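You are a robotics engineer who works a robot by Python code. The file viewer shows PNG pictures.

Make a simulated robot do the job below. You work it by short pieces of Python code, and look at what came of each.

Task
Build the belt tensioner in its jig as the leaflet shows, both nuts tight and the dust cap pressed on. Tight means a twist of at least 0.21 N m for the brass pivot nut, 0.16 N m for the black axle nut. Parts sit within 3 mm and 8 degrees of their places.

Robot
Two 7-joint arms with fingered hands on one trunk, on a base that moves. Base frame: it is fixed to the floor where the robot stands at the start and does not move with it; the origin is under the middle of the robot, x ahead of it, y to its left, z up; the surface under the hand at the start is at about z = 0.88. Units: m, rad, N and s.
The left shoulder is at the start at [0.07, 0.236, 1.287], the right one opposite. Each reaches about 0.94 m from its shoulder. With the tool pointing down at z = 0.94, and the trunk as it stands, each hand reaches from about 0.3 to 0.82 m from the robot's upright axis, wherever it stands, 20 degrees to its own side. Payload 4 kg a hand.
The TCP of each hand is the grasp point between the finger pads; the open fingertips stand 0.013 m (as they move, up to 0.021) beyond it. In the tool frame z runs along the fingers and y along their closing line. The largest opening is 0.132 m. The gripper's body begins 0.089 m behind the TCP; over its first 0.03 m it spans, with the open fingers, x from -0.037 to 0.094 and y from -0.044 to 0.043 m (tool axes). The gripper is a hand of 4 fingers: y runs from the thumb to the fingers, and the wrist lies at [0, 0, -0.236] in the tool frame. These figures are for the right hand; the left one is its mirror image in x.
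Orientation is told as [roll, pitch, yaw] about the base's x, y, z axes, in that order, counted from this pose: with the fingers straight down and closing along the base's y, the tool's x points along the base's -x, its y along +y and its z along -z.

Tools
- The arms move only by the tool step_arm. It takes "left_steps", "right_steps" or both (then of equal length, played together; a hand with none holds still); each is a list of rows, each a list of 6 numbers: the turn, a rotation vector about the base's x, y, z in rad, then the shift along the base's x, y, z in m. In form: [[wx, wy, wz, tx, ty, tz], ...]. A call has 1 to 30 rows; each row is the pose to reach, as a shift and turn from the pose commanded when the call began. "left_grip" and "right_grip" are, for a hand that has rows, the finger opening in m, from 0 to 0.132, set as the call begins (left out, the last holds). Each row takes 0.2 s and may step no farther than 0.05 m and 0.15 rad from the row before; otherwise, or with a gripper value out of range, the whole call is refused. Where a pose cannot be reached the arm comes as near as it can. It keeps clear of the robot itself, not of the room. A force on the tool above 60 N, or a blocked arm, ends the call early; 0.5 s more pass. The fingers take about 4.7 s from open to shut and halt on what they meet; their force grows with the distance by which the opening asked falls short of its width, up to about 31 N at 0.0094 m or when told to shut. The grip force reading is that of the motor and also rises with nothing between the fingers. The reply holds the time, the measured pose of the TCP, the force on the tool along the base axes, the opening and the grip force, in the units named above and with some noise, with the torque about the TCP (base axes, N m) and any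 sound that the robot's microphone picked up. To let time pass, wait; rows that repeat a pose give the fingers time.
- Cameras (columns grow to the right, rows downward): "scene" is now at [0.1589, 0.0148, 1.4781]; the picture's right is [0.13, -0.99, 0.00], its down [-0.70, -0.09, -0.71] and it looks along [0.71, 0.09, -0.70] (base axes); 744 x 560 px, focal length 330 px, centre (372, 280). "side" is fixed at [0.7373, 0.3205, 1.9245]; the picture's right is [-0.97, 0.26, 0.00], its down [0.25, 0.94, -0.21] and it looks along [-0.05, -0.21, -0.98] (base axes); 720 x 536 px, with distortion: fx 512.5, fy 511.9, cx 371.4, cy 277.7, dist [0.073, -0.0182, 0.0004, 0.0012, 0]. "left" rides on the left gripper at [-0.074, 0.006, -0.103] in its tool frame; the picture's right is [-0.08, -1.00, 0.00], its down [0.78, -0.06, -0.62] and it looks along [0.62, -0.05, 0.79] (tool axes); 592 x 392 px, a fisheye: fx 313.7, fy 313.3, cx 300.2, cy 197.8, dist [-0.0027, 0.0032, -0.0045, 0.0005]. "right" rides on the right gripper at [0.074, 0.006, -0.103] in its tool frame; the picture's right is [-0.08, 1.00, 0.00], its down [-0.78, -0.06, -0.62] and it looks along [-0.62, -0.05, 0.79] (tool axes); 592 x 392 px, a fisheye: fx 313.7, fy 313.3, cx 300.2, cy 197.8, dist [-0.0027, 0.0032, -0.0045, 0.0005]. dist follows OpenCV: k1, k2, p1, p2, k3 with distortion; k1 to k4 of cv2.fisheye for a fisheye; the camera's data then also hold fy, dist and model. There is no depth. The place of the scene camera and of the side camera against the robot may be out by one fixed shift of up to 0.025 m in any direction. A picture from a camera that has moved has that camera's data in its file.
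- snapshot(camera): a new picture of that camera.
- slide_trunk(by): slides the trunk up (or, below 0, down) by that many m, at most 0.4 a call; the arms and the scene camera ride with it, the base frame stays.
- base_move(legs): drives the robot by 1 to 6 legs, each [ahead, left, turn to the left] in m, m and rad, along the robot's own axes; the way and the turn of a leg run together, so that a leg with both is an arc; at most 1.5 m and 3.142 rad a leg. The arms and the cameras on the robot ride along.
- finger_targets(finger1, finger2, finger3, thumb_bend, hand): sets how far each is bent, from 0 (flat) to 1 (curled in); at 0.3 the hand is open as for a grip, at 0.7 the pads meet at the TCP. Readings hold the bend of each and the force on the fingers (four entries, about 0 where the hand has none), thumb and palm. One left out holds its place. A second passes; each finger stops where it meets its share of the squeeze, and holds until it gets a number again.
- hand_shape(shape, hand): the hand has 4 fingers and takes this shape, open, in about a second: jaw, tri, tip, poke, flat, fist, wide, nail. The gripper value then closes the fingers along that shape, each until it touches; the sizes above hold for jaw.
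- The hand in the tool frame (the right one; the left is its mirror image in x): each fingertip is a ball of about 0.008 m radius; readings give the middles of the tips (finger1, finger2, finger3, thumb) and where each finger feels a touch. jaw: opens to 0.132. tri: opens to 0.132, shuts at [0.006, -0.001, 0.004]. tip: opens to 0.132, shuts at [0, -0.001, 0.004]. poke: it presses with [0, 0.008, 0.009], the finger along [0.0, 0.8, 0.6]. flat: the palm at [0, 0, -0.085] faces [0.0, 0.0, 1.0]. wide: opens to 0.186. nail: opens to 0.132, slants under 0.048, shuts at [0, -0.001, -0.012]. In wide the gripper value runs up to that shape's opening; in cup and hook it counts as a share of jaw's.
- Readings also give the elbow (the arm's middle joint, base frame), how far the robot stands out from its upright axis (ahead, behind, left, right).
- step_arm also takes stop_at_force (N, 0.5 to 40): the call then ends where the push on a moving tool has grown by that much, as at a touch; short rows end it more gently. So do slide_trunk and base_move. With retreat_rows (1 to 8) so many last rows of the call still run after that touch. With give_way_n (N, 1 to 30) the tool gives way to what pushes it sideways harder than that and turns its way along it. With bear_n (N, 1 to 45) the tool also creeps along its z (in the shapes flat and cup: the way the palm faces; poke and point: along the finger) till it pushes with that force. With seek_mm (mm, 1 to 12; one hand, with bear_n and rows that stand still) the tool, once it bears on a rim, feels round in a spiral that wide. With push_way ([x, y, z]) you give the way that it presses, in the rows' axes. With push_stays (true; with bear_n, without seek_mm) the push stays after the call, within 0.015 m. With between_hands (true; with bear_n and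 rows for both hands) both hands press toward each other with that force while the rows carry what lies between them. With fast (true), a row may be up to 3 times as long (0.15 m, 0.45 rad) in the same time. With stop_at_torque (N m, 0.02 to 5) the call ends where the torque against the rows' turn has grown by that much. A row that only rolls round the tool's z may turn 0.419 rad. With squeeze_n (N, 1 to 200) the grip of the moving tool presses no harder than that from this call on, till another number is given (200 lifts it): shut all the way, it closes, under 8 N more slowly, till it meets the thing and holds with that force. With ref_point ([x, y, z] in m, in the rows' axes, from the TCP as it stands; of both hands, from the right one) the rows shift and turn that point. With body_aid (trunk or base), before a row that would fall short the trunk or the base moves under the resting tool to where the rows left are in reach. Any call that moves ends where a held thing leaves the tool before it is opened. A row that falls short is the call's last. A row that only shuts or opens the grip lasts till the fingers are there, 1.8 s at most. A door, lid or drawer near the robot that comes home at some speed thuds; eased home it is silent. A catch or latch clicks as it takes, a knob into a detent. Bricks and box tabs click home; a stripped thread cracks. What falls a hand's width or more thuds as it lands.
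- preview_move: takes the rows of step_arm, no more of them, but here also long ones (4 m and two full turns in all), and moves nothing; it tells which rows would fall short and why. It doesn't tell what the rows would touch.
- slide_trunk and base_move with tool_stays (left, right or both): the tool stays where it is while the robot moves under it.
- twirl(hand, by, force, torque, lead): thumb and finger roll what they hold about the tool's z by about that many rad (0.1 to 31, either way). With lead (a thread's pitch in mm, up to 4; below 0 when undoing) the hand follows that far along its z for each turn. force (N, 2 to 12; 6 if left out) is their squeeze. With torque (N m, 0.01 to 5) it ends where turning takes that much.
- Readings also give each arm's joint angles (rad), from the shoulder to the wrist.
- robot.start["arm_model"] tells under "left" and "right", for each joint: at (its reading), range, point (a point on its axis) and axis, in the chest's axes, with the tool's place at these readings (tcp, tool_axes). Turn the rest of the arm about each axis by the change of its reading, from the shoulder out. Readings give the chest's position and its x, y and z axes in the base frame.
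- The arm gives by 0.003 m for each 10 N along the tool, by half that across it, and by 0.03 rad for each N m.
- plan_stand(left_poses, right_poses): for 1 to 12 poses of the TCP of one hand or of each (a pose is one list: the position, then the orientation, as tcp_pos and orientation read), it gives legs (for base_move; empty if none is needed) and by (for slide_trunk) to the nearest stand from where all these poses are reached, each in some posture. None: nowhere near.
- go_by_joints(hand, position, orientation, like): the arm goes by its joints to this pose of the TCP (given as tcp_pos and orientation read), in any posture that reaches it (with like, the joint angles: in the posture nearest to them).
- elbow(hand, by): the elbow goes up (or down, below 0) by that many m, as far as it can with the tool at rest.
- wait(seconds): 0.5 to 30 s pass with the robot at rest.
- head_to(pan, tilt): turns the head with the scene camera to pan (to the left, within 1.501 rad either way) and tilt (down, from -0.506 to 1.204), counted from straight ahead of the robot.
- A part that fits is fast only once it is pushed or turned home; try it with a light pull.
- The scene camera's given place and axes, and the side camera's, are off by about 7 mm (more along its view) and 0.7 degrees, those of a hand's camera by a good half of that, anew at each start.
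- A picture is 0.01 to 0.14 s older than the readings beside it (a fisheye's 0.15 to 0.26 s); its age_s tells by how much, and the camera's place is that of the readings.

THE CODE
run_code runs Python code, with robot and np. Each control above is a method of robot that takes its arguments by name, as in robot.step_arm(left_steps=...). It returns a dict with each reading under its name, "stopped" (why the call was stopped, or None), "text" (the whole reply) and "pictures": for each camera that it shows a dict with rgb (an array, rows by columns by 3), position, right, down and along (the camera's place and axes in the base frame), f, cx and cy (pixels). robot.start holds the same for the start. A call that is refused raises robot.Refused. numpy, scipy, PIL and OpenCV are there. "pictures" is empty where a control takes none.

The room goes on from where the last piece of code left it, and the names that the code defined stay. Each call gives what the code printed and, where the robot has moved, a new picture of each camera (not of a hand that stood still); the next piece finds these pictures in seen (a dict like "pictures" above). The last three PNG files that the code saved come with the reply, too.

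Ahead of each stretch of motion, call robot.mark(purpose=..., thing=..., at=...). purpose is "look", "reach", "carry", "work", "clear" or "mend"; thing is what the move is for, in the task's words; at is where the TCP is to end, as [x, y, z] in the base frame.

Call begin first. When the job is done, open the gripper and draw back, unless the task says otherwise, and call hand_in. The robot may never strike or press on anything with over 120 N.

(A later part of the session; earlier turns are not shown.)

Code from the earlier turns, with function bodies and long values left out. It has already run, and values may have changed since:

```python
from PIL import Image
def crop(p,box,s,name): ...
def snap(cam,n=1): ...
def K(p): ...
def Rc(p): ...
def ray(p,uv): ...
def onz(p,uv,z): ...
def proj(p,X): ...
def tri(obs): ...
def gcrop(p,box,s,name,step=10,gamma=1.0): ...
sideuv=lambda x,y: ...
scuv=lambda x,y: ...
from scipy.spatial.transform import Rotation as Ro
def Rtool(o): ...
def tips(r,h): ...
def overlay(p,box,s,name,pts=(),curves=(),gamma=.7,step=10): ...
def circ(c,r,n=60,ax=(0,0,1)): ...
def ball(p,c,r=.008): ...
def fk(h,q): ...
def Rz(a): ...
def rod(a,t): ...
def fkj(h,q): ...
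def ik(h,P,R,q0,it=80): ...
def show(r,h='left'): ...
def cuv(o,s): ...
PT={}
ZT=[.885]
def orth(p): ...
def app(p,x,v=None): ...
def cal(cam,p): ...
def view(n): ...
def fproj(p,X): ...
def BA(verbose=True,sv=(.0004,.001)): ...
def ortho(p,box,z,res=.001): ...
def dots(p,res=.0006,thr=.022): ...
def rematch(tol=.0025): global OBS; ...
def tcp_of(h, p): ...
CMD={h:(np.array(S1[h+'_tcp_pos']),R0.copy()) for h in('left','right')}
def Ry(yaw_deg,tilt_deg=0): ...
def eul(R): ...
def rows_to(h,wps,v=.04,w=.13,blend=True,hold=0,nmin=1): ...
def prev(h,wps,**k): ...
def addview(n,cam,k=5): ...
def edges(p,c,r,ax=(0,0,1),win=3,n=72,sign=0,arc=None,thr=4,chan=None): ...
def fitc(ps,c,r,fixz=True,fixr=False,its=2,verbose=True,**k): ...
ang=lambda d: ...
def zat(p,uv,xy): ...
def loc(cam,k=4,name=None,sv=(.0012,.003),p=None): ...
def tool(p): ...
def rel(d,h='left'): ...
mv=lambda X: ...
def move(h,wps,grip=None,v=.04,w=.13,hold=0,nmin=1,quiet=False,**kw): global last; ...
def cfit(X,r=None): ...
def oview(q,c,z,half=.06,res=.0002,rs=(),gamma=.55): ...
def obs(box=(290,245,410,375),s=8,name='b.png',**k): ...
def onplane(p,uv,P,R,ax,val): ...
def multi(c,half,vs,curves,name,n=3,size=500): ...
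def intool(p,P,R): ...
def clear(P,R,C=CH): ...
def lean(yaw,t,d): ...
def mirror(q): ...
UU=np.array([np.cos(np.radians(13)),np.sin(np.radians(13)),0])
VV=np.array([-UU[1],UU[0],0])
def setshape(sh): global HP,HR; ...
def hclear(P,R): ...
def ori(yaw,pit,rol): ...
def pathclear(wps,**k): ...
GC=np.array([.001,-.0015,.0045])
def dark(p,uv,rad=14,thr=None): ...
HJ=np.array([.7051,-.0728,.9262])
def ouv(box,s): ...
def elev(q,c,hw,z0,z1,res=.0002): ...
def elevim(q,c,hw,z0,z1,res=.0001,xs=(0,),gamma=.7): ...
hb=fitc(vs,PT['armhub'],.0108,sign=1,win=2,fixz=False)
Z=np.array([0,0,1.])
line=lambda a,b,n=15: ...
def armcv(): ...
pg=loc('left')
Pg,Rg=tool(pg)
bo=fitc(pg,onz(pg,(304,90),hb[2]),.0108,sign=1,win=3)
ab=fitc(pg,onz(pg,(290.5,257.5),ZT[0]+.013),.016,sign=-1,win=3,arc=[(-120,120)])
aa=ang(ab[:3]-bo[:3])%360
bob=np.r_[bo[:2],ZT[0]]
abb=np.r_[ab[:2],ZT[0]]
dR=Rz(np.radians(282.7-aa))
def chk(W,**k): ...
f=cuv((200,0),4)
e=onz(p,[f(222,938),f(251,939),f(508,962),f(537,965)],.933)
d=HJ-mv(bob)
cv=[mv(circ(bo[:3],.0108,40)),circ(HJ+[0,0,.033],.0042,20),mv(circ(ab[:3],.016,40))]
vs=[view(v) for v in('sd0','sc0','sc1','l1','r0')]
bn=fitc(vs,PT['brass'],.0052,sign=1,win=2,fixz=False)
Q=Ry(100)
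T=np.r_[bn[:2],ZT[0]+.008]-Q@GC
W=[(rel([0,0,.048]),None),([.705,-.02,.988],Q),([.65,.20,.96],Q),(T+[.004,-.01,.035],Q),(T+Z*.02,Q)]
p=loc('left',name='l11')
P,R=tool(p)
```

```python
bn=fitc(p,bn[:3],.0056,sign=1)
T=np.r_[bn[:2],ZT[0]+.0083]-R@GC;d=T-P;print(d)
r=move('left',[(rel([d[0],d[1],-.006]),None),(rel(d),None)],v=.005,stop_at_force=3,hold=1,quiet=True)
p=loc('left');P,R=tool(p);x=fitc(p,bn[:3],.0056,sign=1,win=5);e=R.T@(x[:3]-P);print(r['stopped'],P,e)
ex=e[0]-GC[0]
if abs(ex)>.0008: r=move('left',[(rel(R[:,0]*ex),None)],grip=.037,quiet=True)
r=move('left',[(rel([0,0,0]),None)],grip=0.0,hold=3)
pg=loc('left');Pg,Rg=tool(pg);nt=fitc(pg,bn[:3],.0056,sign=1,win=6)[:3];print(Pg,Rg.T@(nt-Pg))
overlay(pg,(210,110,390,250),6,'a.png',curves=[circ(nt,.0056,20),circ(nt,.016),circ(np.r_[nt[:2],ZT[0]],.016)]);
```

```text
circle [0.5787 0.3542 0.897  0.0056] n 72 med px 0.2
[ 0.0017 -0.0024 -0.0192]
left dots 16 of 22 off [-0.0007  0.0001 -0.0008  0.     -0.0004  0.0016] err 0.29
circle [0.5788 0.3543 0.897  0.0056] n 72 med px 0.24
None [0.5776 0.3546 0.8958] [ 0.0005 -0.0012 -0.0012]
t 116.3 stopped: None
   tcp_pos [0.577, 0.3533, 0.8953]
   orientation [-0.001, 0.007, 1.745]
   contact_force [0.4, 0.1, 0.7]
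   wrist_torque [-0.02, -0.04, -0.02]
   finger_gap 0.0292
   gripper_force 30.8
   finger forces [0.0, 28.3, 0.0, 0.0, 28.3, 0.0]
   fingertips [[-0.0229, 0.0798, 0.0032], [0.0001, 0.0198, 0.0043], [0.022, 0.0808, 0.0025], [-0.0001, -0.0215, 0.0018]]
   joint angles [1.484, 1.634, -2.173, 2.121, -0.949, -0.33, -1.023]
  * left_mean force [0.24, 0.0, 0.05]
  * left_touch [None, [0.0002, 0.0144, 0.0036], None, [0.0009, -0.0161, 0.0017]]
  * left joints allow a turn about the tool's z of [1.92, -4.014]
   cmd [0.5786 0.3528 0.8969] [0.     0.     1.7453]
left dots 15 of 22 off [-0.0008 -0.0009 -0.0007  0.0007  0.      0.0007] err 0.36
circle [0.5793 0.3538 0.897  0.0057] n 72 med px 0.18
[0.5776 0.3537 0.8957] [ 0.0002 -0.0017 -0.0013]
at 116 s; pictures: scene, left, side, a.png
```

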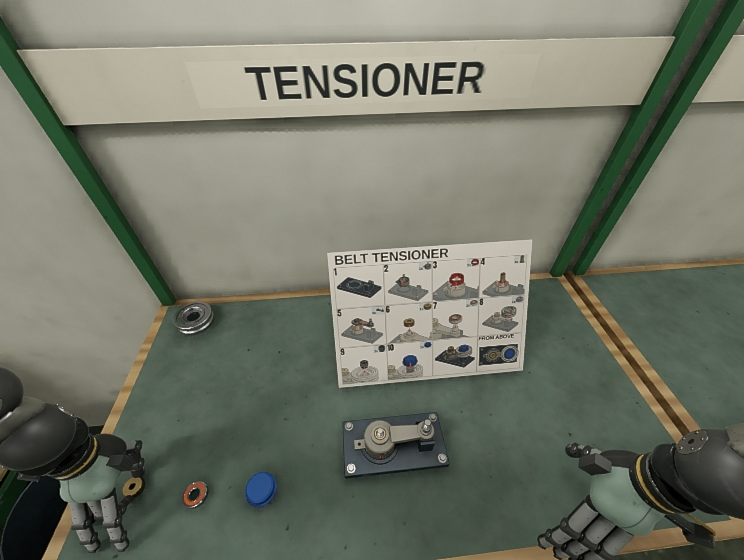

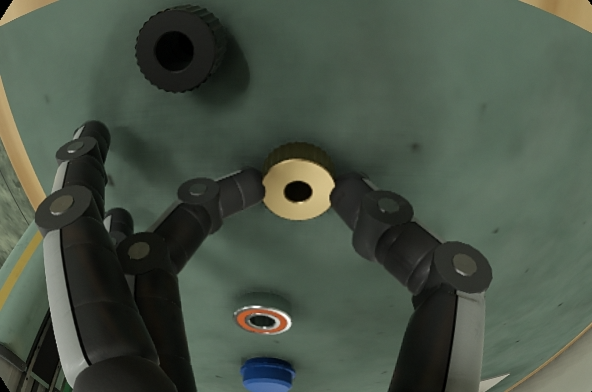

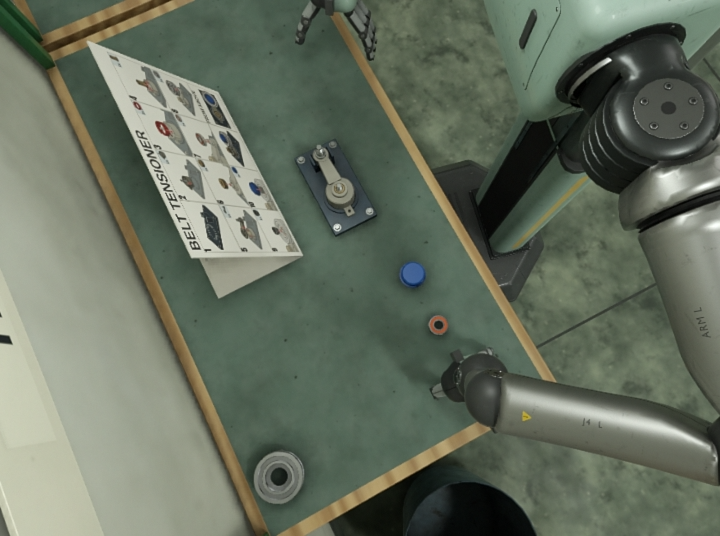

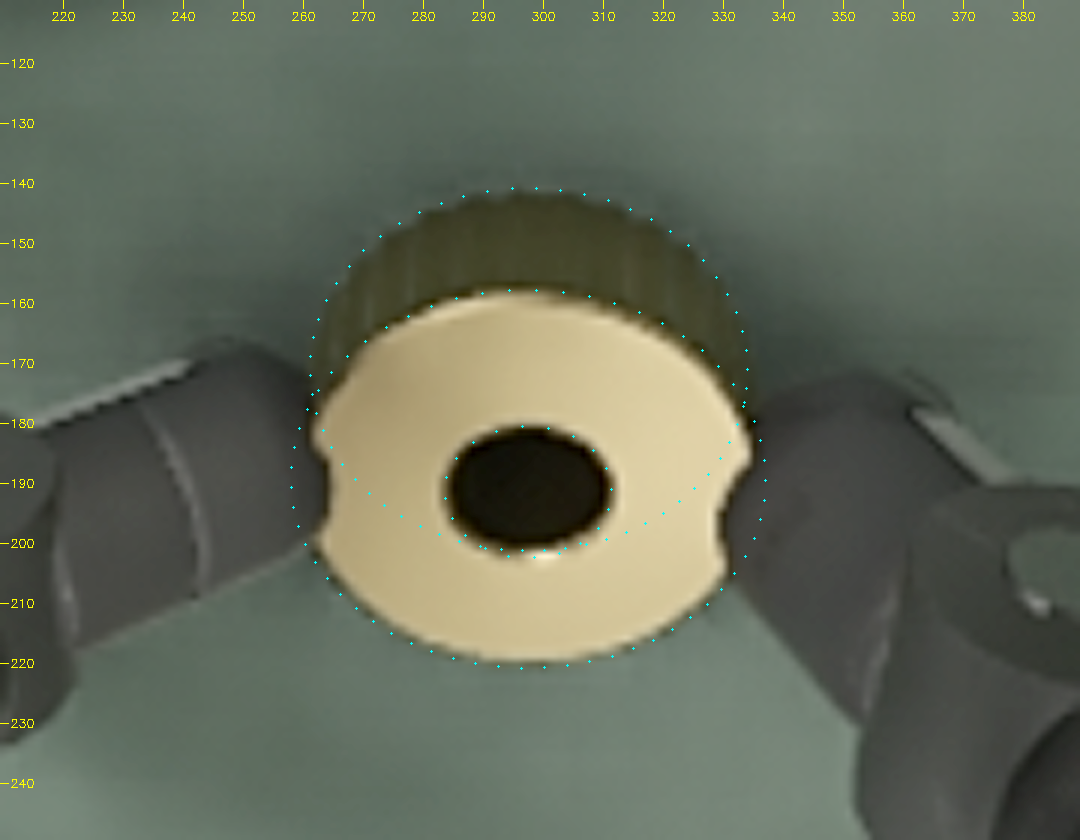

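```python
nb=np.r_[nt[:2],ZT[0]];u0,_=dark(pg,fproj(pg,nt)[0],16)
dR=Rz(np.radians(-40));Q=Ry(60);T=np.r_[HJ[:2],.9592+.006]-dR@(nb-Pg)+[.0015,.0022,0];print(T)
robot.mark(purpose='carry',thing='brass pivot nut',at=[T[0],T[1],.968])
r=move('left',[(rel([0,0,.010]),None)],nmin=3,quiet=True)
u1,_=dark(snap('left',2),u0,16);print(u0,u1);assert np.linalg.norm(u1-u0)<1.5
W=[([.60,.31,.93],Ry(96)),([.68,.12,.95],Ry(76)),(T+[-.004,.04,.006],Ry(62)),(T+[0,0,.004],Q),(T,Q)];chk(W,v=.03)
r=move('left',W,v=.03,hold=2)
p=loc('left');pr=loc('right');P,R=tool(p);print(P,eul(R),mv(nb),mv(nt),dark(p,u0,16))
Image.fromarray(np.concatenate([elevim(q,HJ,.035,.92,1.0,xs=(0,.005,.016)) for q in (pr,p)],1)).save('a.png')
x=fitc(p,HJ+[0,0,.004],.029,sign=-1,win=4,arc=[(-125,-65),(65,125)])
overlay(p,(210,70,390,250),6,'b.png',curves=[mv(circ(nt,.016)),circ(HJ+[0,0,.0175],.0165),circ(np.r_[HJ[:2],.901],.0372)]);
```

```text
[ 0.7052 -0.0696  0.9773]
[297.36   191.0044] [297.3594 191.0491]
17 leaflet 0.114 panel 0.367
t 121.8 stopped: None
   tcp_pos [0.7049, -0.0695, 0.9745]
   orientation [-0.005, 0.002, 1.049]
   contact_force [0.3, 0.2, -0.9]
   wrist_torque [0.0, -0.02, -0.03]
   finger_gap 0.0292
   gripper_force 30.9
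   finger forces [0.0, 28.2, 0.0, 0.0, 28.3, 0.0]
   fingertips [[-0.0224, 0.0781, 0.004], [0.0001, 0.0198, 0.0043], [0.0236, 0.0772, 0.0043], [-0.0001, -0.0215, 0.0018]]
   joint angles [1.623, 0.25, -1.958, 1.988, -1.203, -0.108, -0.386]
  * left_mean force [0.08, -0.14, -0.62]
  * left_touch [None, [0.0002, 0.0151, 0.0045], None, [0.0013, -0.0164, 0.0021]]
  * left joints allow a turn about the tool's z of [2.793, -3.316]
   cmd [ 0.7052 -0.0696  0.9773] [0.     0.     1.0472]
left dots 15 of 15 off [-0.0001 -0.0022  0.0016  0.0002 -0.001   0.0023] err 0.21
right dots 17 of 21 off [ 0.0001 -0.0002 -0.0009  0.0011 -0.0002 -0.    ] err 0.25
[ 0.7048 -0.0715  0.9763] [-0.0044  0.0034  1.0473] [ 0.7063 -0.0725  0.9642] [ 0.7062 -0.0725  0.9777] (array([298.0903, 190.6154]), np.int64(299))
right is [ 0.957 -0.29   0.   ]
right is [-0.8933  0.4494  0.    ]
circle [ 0.7044 -0.0746  0.9302  0.0298] n 21 med px 0.12
at 122 s; pictures: scene, left, side, a.png, b.png
```

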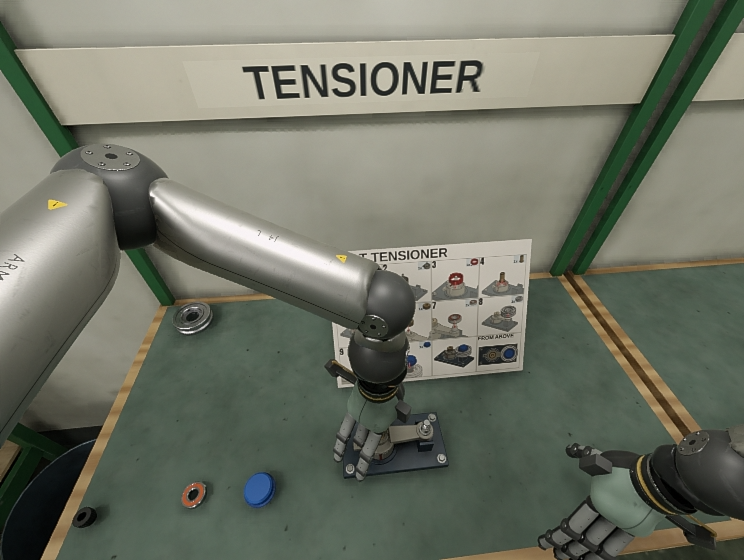

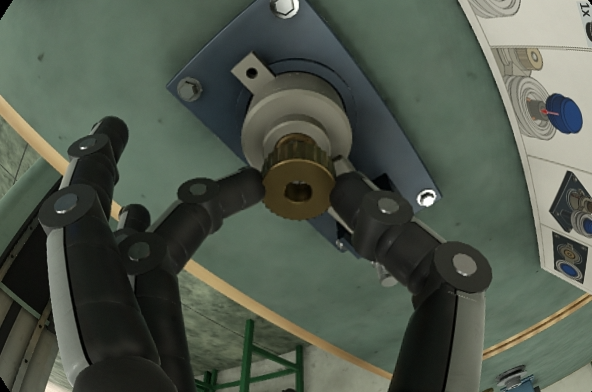

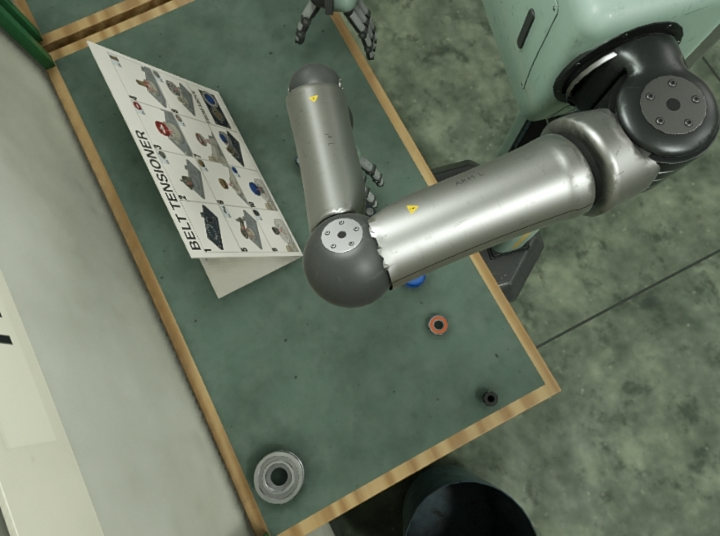

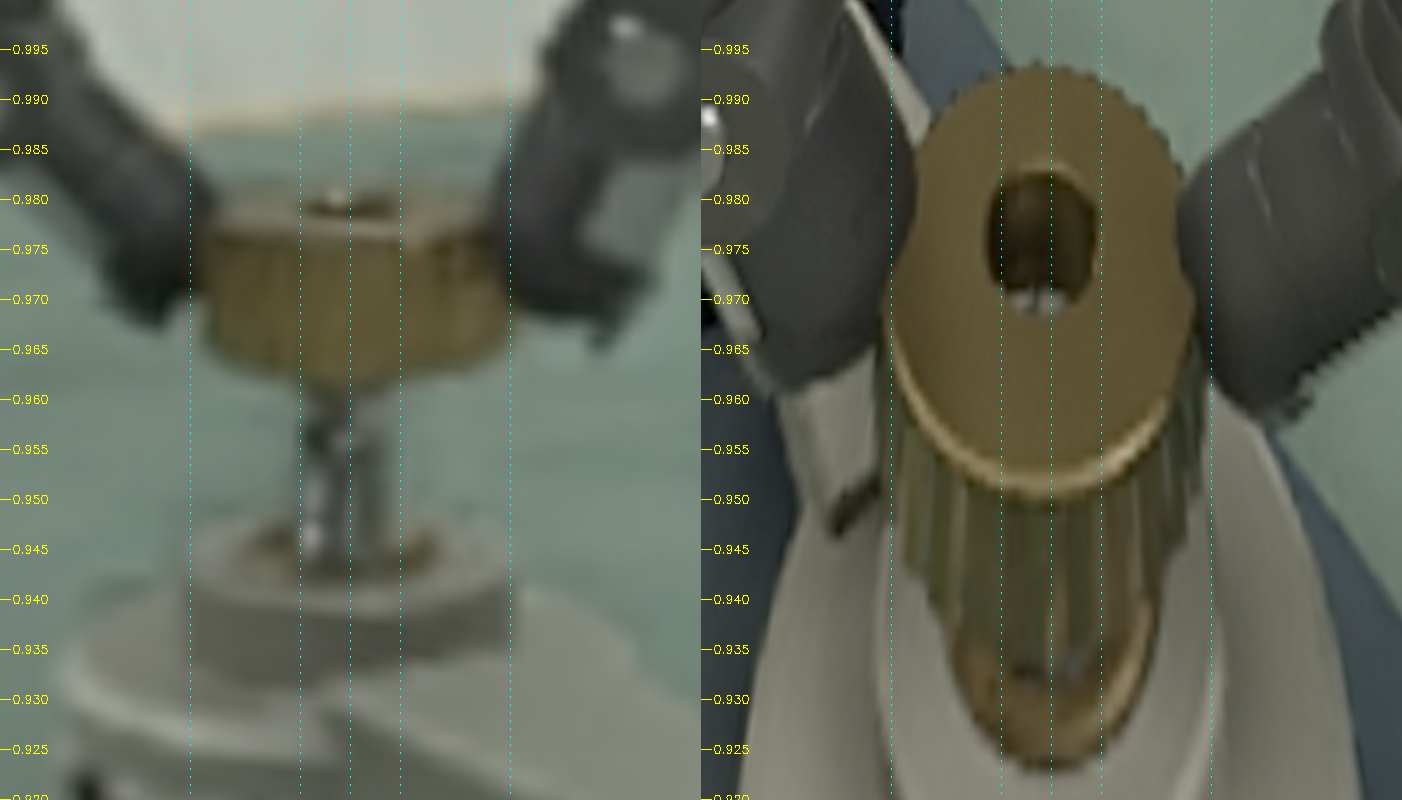

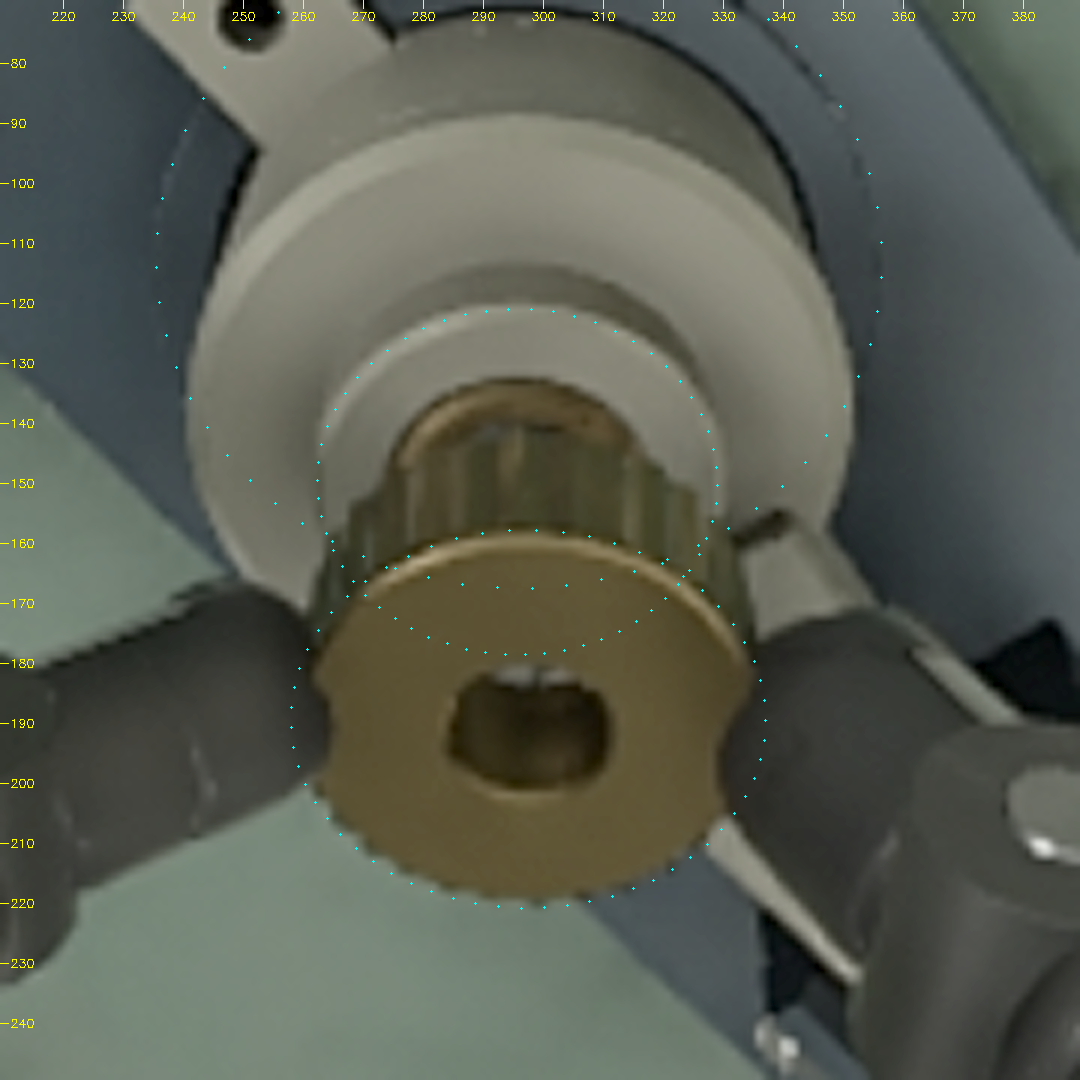

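```python
d=HJ-mv(nb)
r=move('left',[(rel([d[0],d[1],-.002]),None),(rel([d[0],d[1],-.022]),None)],v=.002,stop_at_force=4)
print(r['text'][-400:])
p=loc('left');pr=loc('right');P,R=tool(p);print(P,eul(R),mv(nb),mv(nt))
Image.fromarray(np.concatenate([elevim(q,HJ,.035,.92,1.0,xs=(0,.005,.016)) for q in (pr,p)],1)).save('a.png')
```

```text
t 123.6 stopped: stopped in row 6 (left hand): the force on the tool changed by as much as was asked; the commanded pose now lies on the row's line, as far along as the tool got
   tcp_pos [0.7045, -0.07, 0.9696]
   orientation [-0.005, 0.004, 1.049]
   contact_force [-0.5, -3.0, -2.7]
   wrist_torque [-0.01, 0.01, 0.0]
   finger_gap 0.0292
   gripper_force 31.1
   finger forces [0.1, 27.9, 0.1, 0.1, 29.0, 0.1]
   fingertips [[-0.0224, 0.0781, 0.004], [0.0001, 0.0198, 0.0043], [0.0236, 0.0772, 0.0043], [-0.0001, -0.0215, 0.0018]]
   joint angles [1.609, 0.248, -1.965, 1.981, -1.194, -0.122, -0.391]
  * left_touch [None, [0.0004, 0.0157, 0.0043], None, [0.0004, -0.0162, 0.0029]]
  * left joints allow a turn about the tool's z of [2.793, -3.316]
   cmd [ 0.7045 -0.07    0.9696] [-0.005  0.004  1.049]
robot x, y, heading: [0.3124, -0.0996, -0.0]
stands out: [0.479, 0.288, 0.36, 0.647]
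chest position: [0.3141, -0.102, 1.3862]
chest axes: [[1.0, 0.0016, -0.003], [-0.0015, 1.0, 0.0017], [0.003, -0.0017, 1.0]]
head pan, tilt: [0.129, 0.775]
stopped in row 6 (left hand): the force on the tool changed by as much as was asked; the commanded pose now lies on the row's line, as far along as the tool got
left dots 15 of 15 off [-0.0009 -0.0014  0.0005  0.0007 -0.0008  0.0022] err 0.19
right dots 17 of 17 off [ 0.0001 -0.     -0.0009  0.0017 -0.0006  0.0006] err 0.19
[ 0.7036 -0.0707  0.9692] [-0.0049  0.0043  1.0468] [ 0.7051 -0.0717  0.9571] [ 0.705  -0.0717  0.9706]
right is [ 0.9571 -0.2899  0.    ]
right is [-0.9014  0.4329  0.    ]
at 124 s; pictures: scene, left, side, a.png
```

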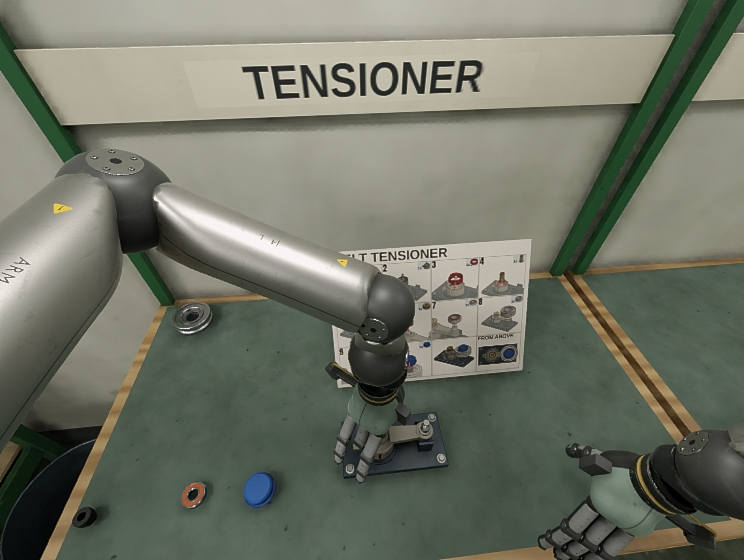

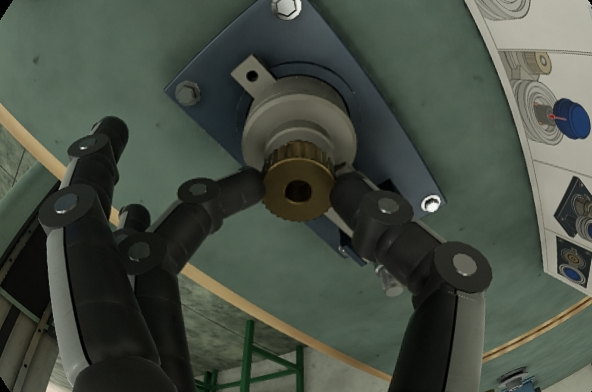

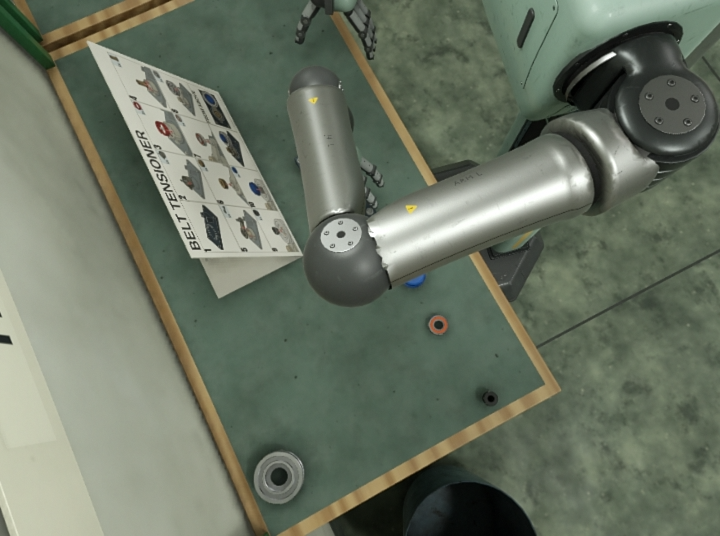

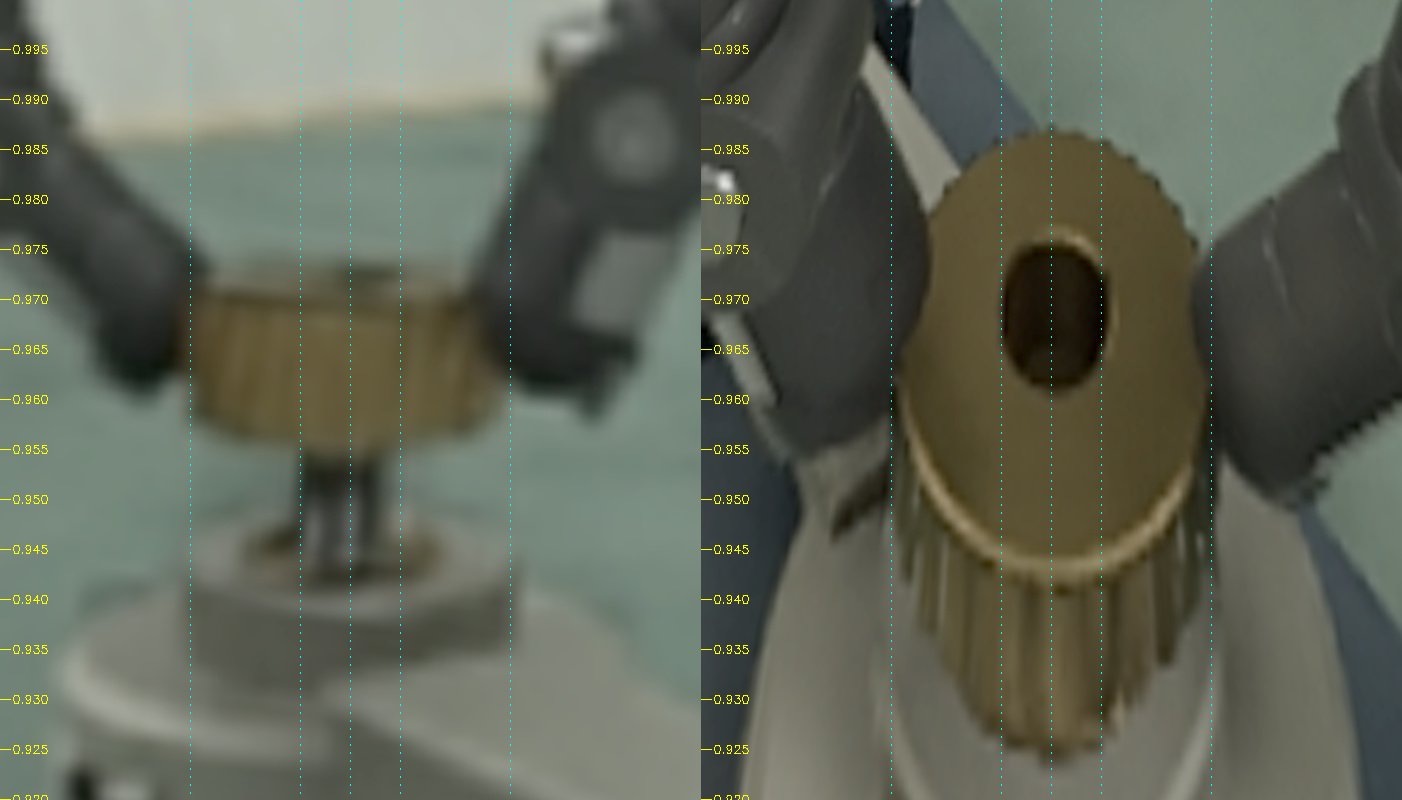

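```python
r=move('left',[(rel([0,-.0012,0]),None),(rel([0,-.0012,-.016]),None)],v=.0015,stop_at_force=7)
p=loc('left');pr=loc('right');P,R=tool(p);print(P,eul(R),mv(nb),mv(nt))
Image.fromarray(np.concatenate([elevim(q,HJ,.035,.92,1.0,xs=(0,.005,.016)) for q in (pr,p)],1)).save('a.png')
```

```text
t 126.1 stopped: stopped in row 10 (left hand): the force on the tool changed by as much as was asked; the commanded pose now lies on the row's line, as far along as the tool got
   tcp_pos [0.7046, -0.0719, 0.9633]
   orientation [-0.004, 0.004, 1.049]
   contact_force [0.5, -3.5, 0.8]
   wrist_torque [0.03, 0.02, 0.0]
   finger_gap 0.0292
   gripper_force 31.1
   finger forces [0.0, 28.2, 0.0, 0.1, 29.9, 0.0]
   fingertips [[-0.0224, 0.0781, 0.004], [0.0001, 0.0198, 0.0043], [0.0236, 0.0772, 0.0043], [-0.0001, -0.0215, 0.0018]]
   joint angles [1.597, 0.239, -1.97, 1.967, -1.19, -0.131, -0.396]
  * left_touch [None, [-0.0001, 0.014, 0.0039], None, [0.0013, -0.016, 0.0021]]
  * left joints allow a turn about the tool's z of [2.793, -3.491]
   cmd [ 0.7046 -0.0719  0.9633] [-0.004  0.004  1.049]
left dots 16 of 16 off [ 0.0003 -0.0003 -0.0006  0.0008 -0.0005  0.0019] err 0.3
right dots 17 of 17 off [ 0.0002  0.0002 -0.0011  0.0018 -0.0005  0.0002] err 0.2
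[ 0.7029 -0.072   0.9628] [-0.0034  0.004   1.0474] [ 0.7043 -0.073   0.9507] [ 0.7043 -0.073   0.9642]
right is [ 0.9571 -0.2897  0.    ]
right is [-0.9016  0.4325  0.    ]
at 126 s; pictures: scene, left, side, a.png
```

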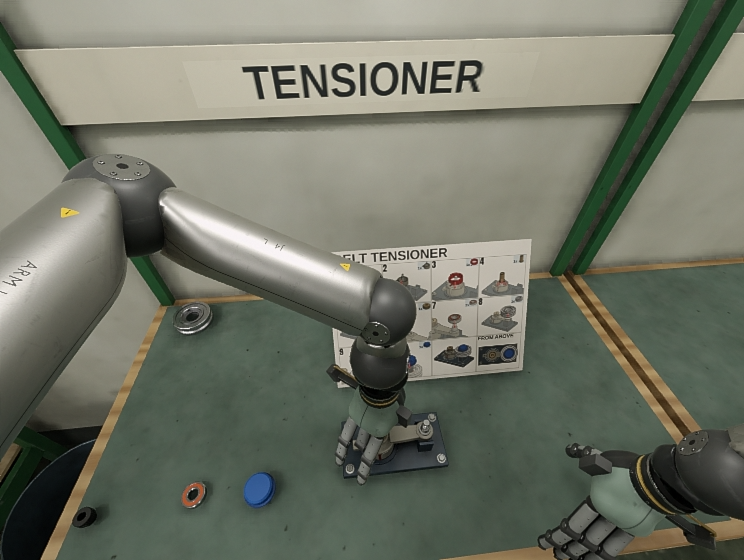

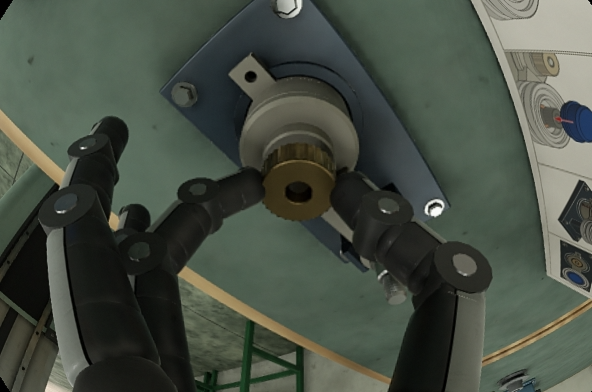

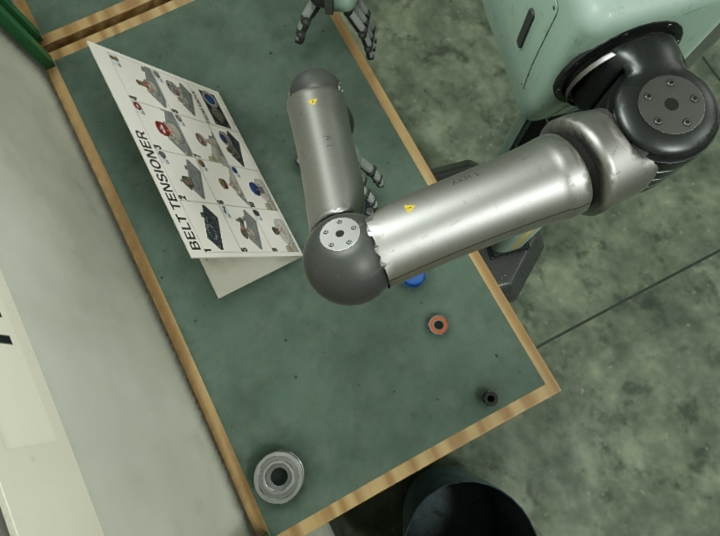

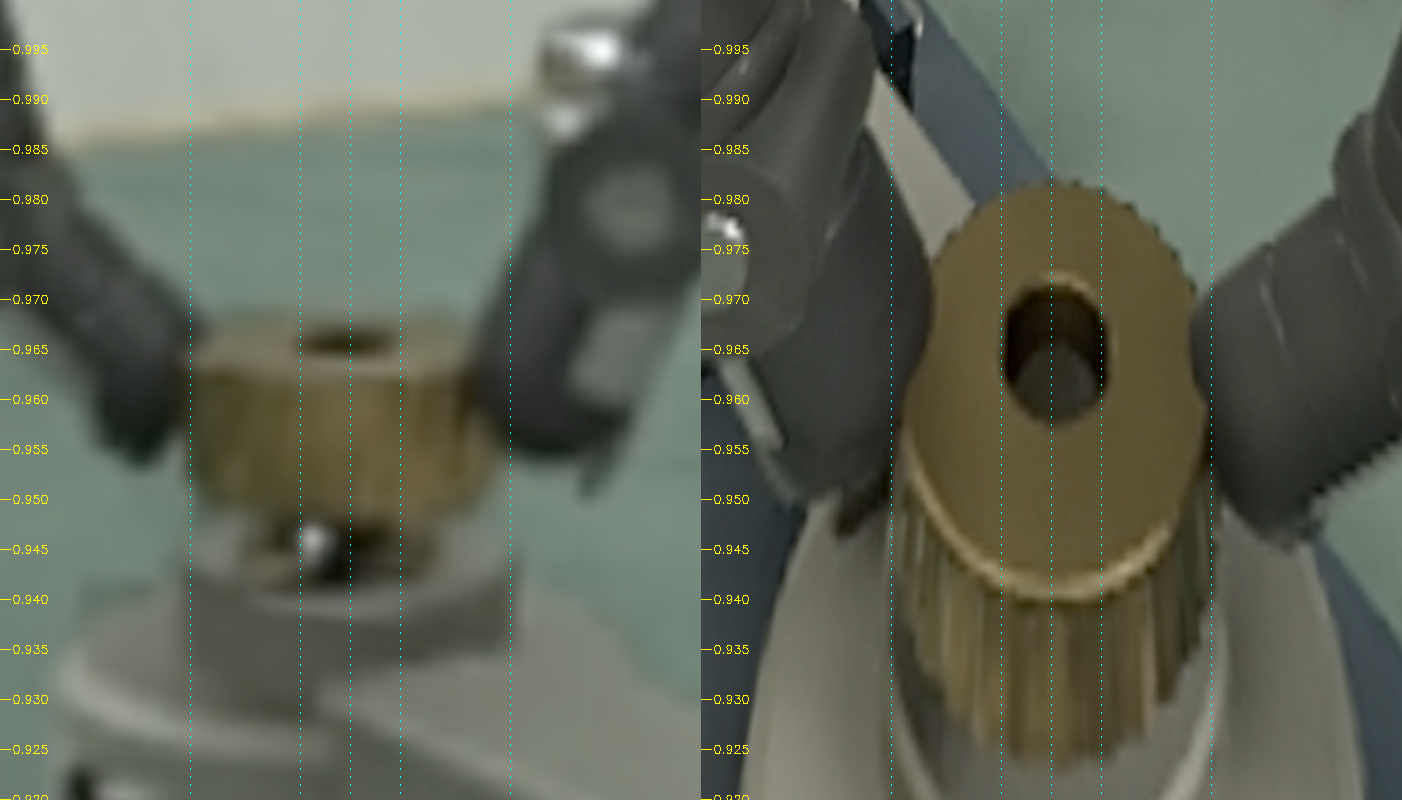

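```python
robot.mark(purpose='work',thing='brass pivot nut',at=[.7046,-.072,.956])
pr0=pr
r=robot.twirl(hand='left',by=6.28,force=8,torque=.26,lead=1.5);last=r;show(r);print(r['text'][-500:])
CMD['left']=(np.array(r['left_tcp_pos']),Rtool(r['left_orientation']))
p=loc('left');pr=loc('right');P,R=tool(p);print(P,eul(R))
Image.fromarray(np.concatenate([elevim(q,HJ,.03,.92,1.0,xs=(0,.016)) for q in (pr0,pr,p)],1)).save('a.png')
```

```text
t 150.5 stopped: None
   tcp_pos [0.7049, -0.0728, 0.9618]
   orientation [0.002, 0.009, 1.052]
   contact_force [1.0, 0.1, -0.2]
   wrist_torque [-0.03, 0.02, 0.0]
   finger_gap 0.0385
   gripper_force 0.1
   finger forces [0.0, 0.0, 0.1, 0.1, 0.1, 0.0]
   fingertips [[-0.0228, 0.1003, -0.0109], [0.0004, 0.0269, 0.0046], [0.0228, 0.0958, -0.0063], [0.0001, -0.0294, 0.0038]]
   joint angles [1.442, 0.286, -1.792, 1.936, -1.363, -0.204, -0.449]
  * left_mean force [0.24, -0.09, -0.22]
  * fingers rolled 6.283
  * strokes 4
741, 0.0053], [-0.023, 0.0742, 0.005], [0.0004, -0.0749, 0.0044]]
right_joint angles: [1.689, 1.365, -2.185, 2.417, -0.96, -0.295, -0.283]
right_elbow: [0.4794, -0.6716, 1.3831]
trunk travel left (down, up): [-0.867, 0.073]
robot x, y, heading: [0.3124, -0.0996, -0.0]
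stands out: [0.475, 0.288, 0.366, 0.646]
chest position: [0.3145, -0.1004, 1.3879]
chest axes: [[1.0, 0.0016, -0.0029], [-0.0016, 1.0, 0.0013], [0.0029, -0.0013, 1.0]]
head pan, tilt: [0.129, 0.775]
fingers rolled: 6.283
strokes: 4
left dots 16 of 16 off [-0.0004 -0.001   0.0006  0.0002 -0.0008  0.0019] err 0.21
right dots 16 of 18 off [-0.     -0.0001 -0.0009  0.0012 -0.0001 -0.0002] err 0.3
[ 0.703  -0.0724  0.9623] [0.0038 0.0099 1.053 ]
right is [ 0.9571 -0.2897  0.    ]
right is [ 0.957  -0.2901  0.    ]
right is [-0.898   0.4399  0.    ]
at 150 s; pictures: scene, left, side, a.png
```

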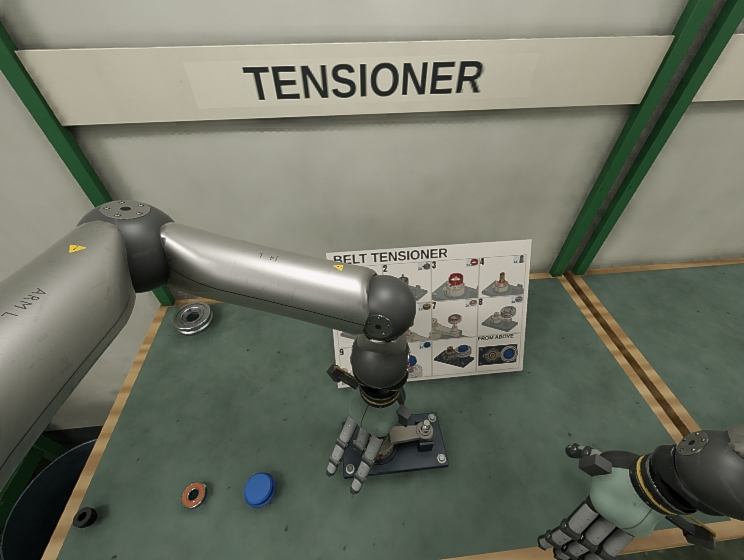

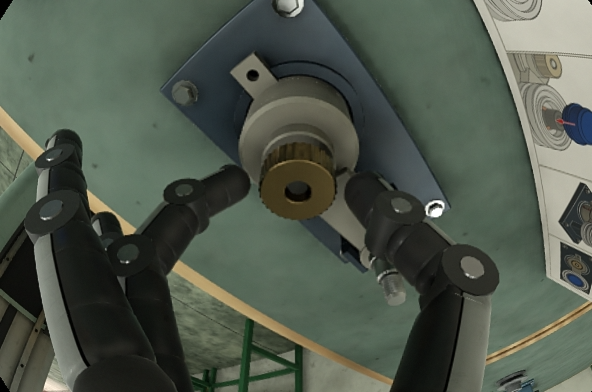

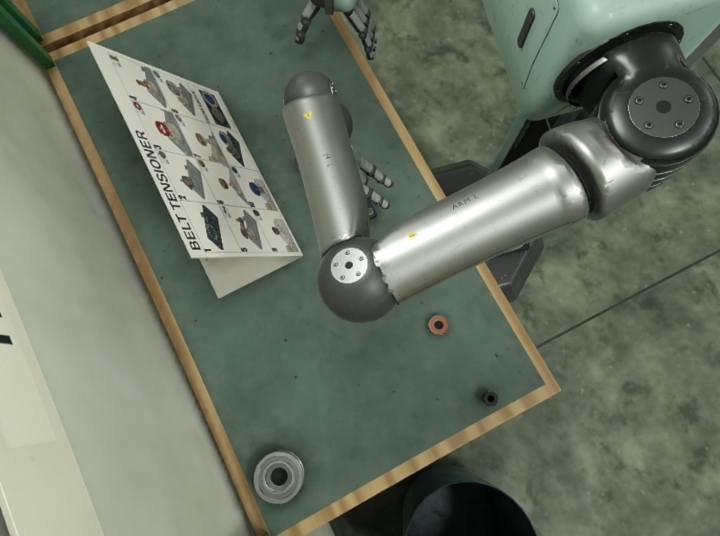

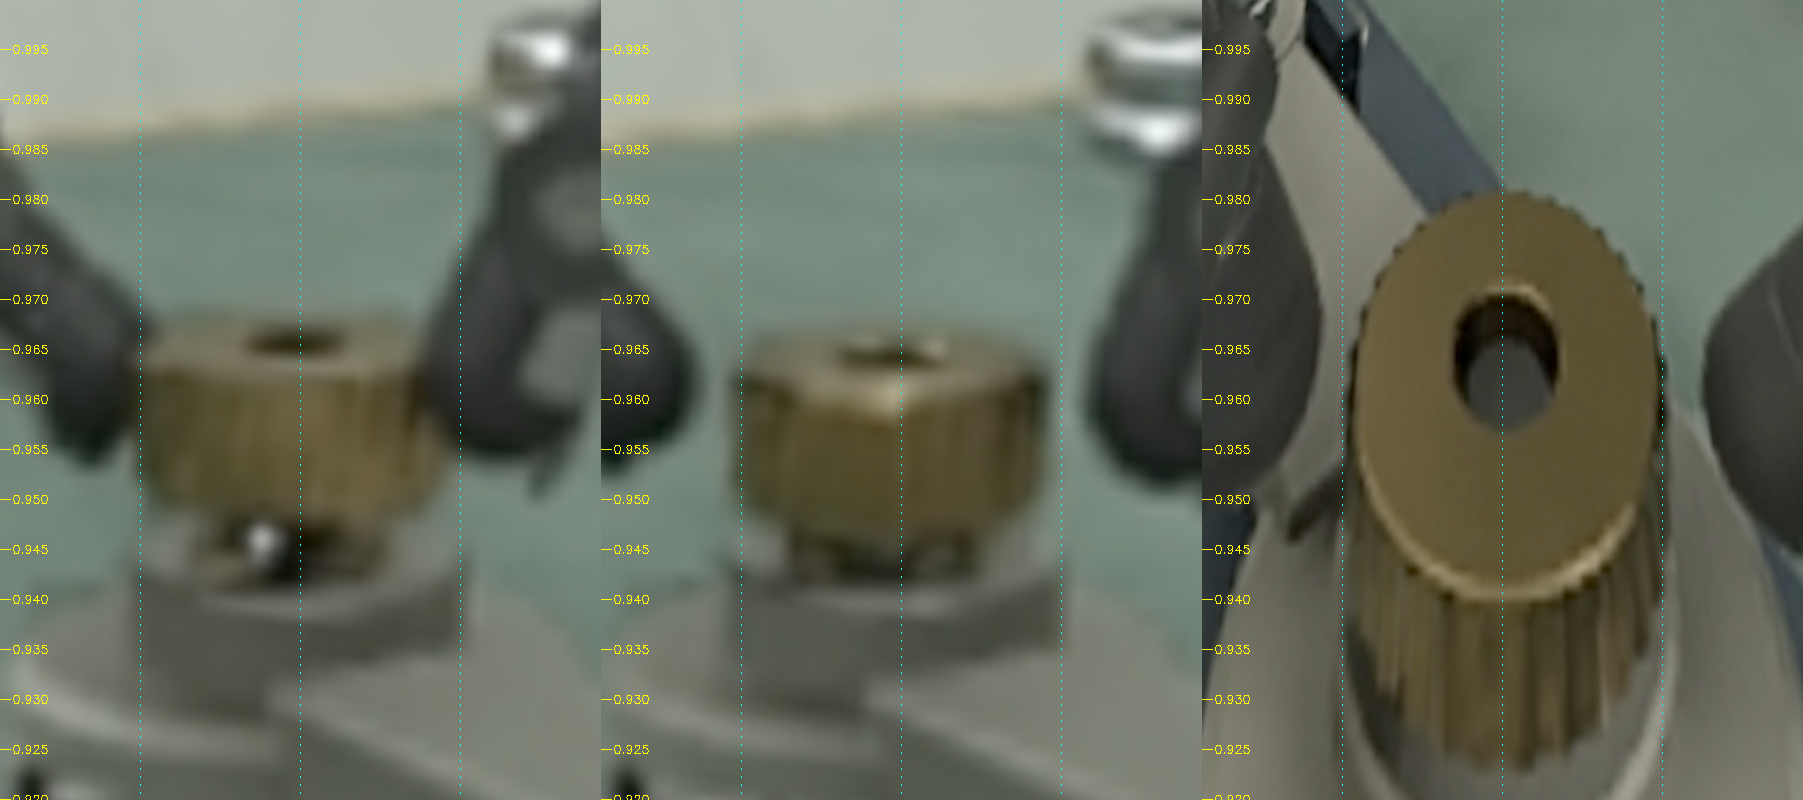

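```python
pr0=pr
r=robot.twirl(hand='left',by=28,force=10,torque=.28,lead=1.5);last=r;show(r);print(r['text'][-300:])
CMD['left']=(np.array(r['left_tcp_pos']),Rtool(r['left_orientation']))
p=loc('left');pr=loc('right');P,R=tool(p);print(P,eul(R))
Image.fromarray(np.concatenate([elevim(q,HJ,.03,.92,1.0,xs=(0,.016)) for q in (pr0,pr,p)],1)).save('a.png')
```

```text
t 215.6 stopped: None
   tcp_pos [0.7067, -0.0745, 0.9565]
   orientation [-0.005, 0.012, -1.225]
   contact_force [0.0, -0.1, -0.4]
   wrist_torque [-0.01, 0.03, -0.01]
   finger_gap 0.0387
   gripper_force 0.1
   finger forces [0.1, 0.0, 0.1, 0.0, 0.1, 0.0]
   fingertips [[-0.0233, 0.099, -0.0075], [0.0004, 0.0269, 0.0046], [0.0227, 0.1007, -0.01], [0.0001, -0.0294, 0.0038]]
   joint angles [1.477, 0.251, -1.857, 1.908, -1.314, -0.182, -2.724]
  * left_mean force [1.1, -3.73, 1.25]
  * fingers rolled 21.118
  * strokes 8
own, up): [-0.868, 0.072]
robot x, y, heading: [0.3124, -0.0995, -0.0]
stands out: [0.51, 0.288, 0.356, 0.646]
chest position: [0.3135, -0.1011, 1.3892]
chest axes: [[1.0, 0.0017, -0.003], [-0.0017, 1.0, 0.0015], [0.003, -0.0015, 1.0]]
head pan, tilt: [0.129, 0.775]
fingers rolled: 21.118
strokes: 8
left dots 16 of 18 off [0.0019 0.0009 0.0002 0.0002 0.0008 0.0012] err 0.32
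right dots 17 of 19 off [ 0.0001  0.0005 -0.0007  0.0018 -0.     -0.0003] err 0.2
[ 0.7078 -0.0743  0.9564] [-0.0042  0.012  -1.2271]
right is [ 0.957  -0.2901  0.    ]
right is [ 0.957  -0.2902  0.    ]
right is [0.9156 0.4022 0.    ]
at 216 s; pictures: scene, left, side, a.png
```

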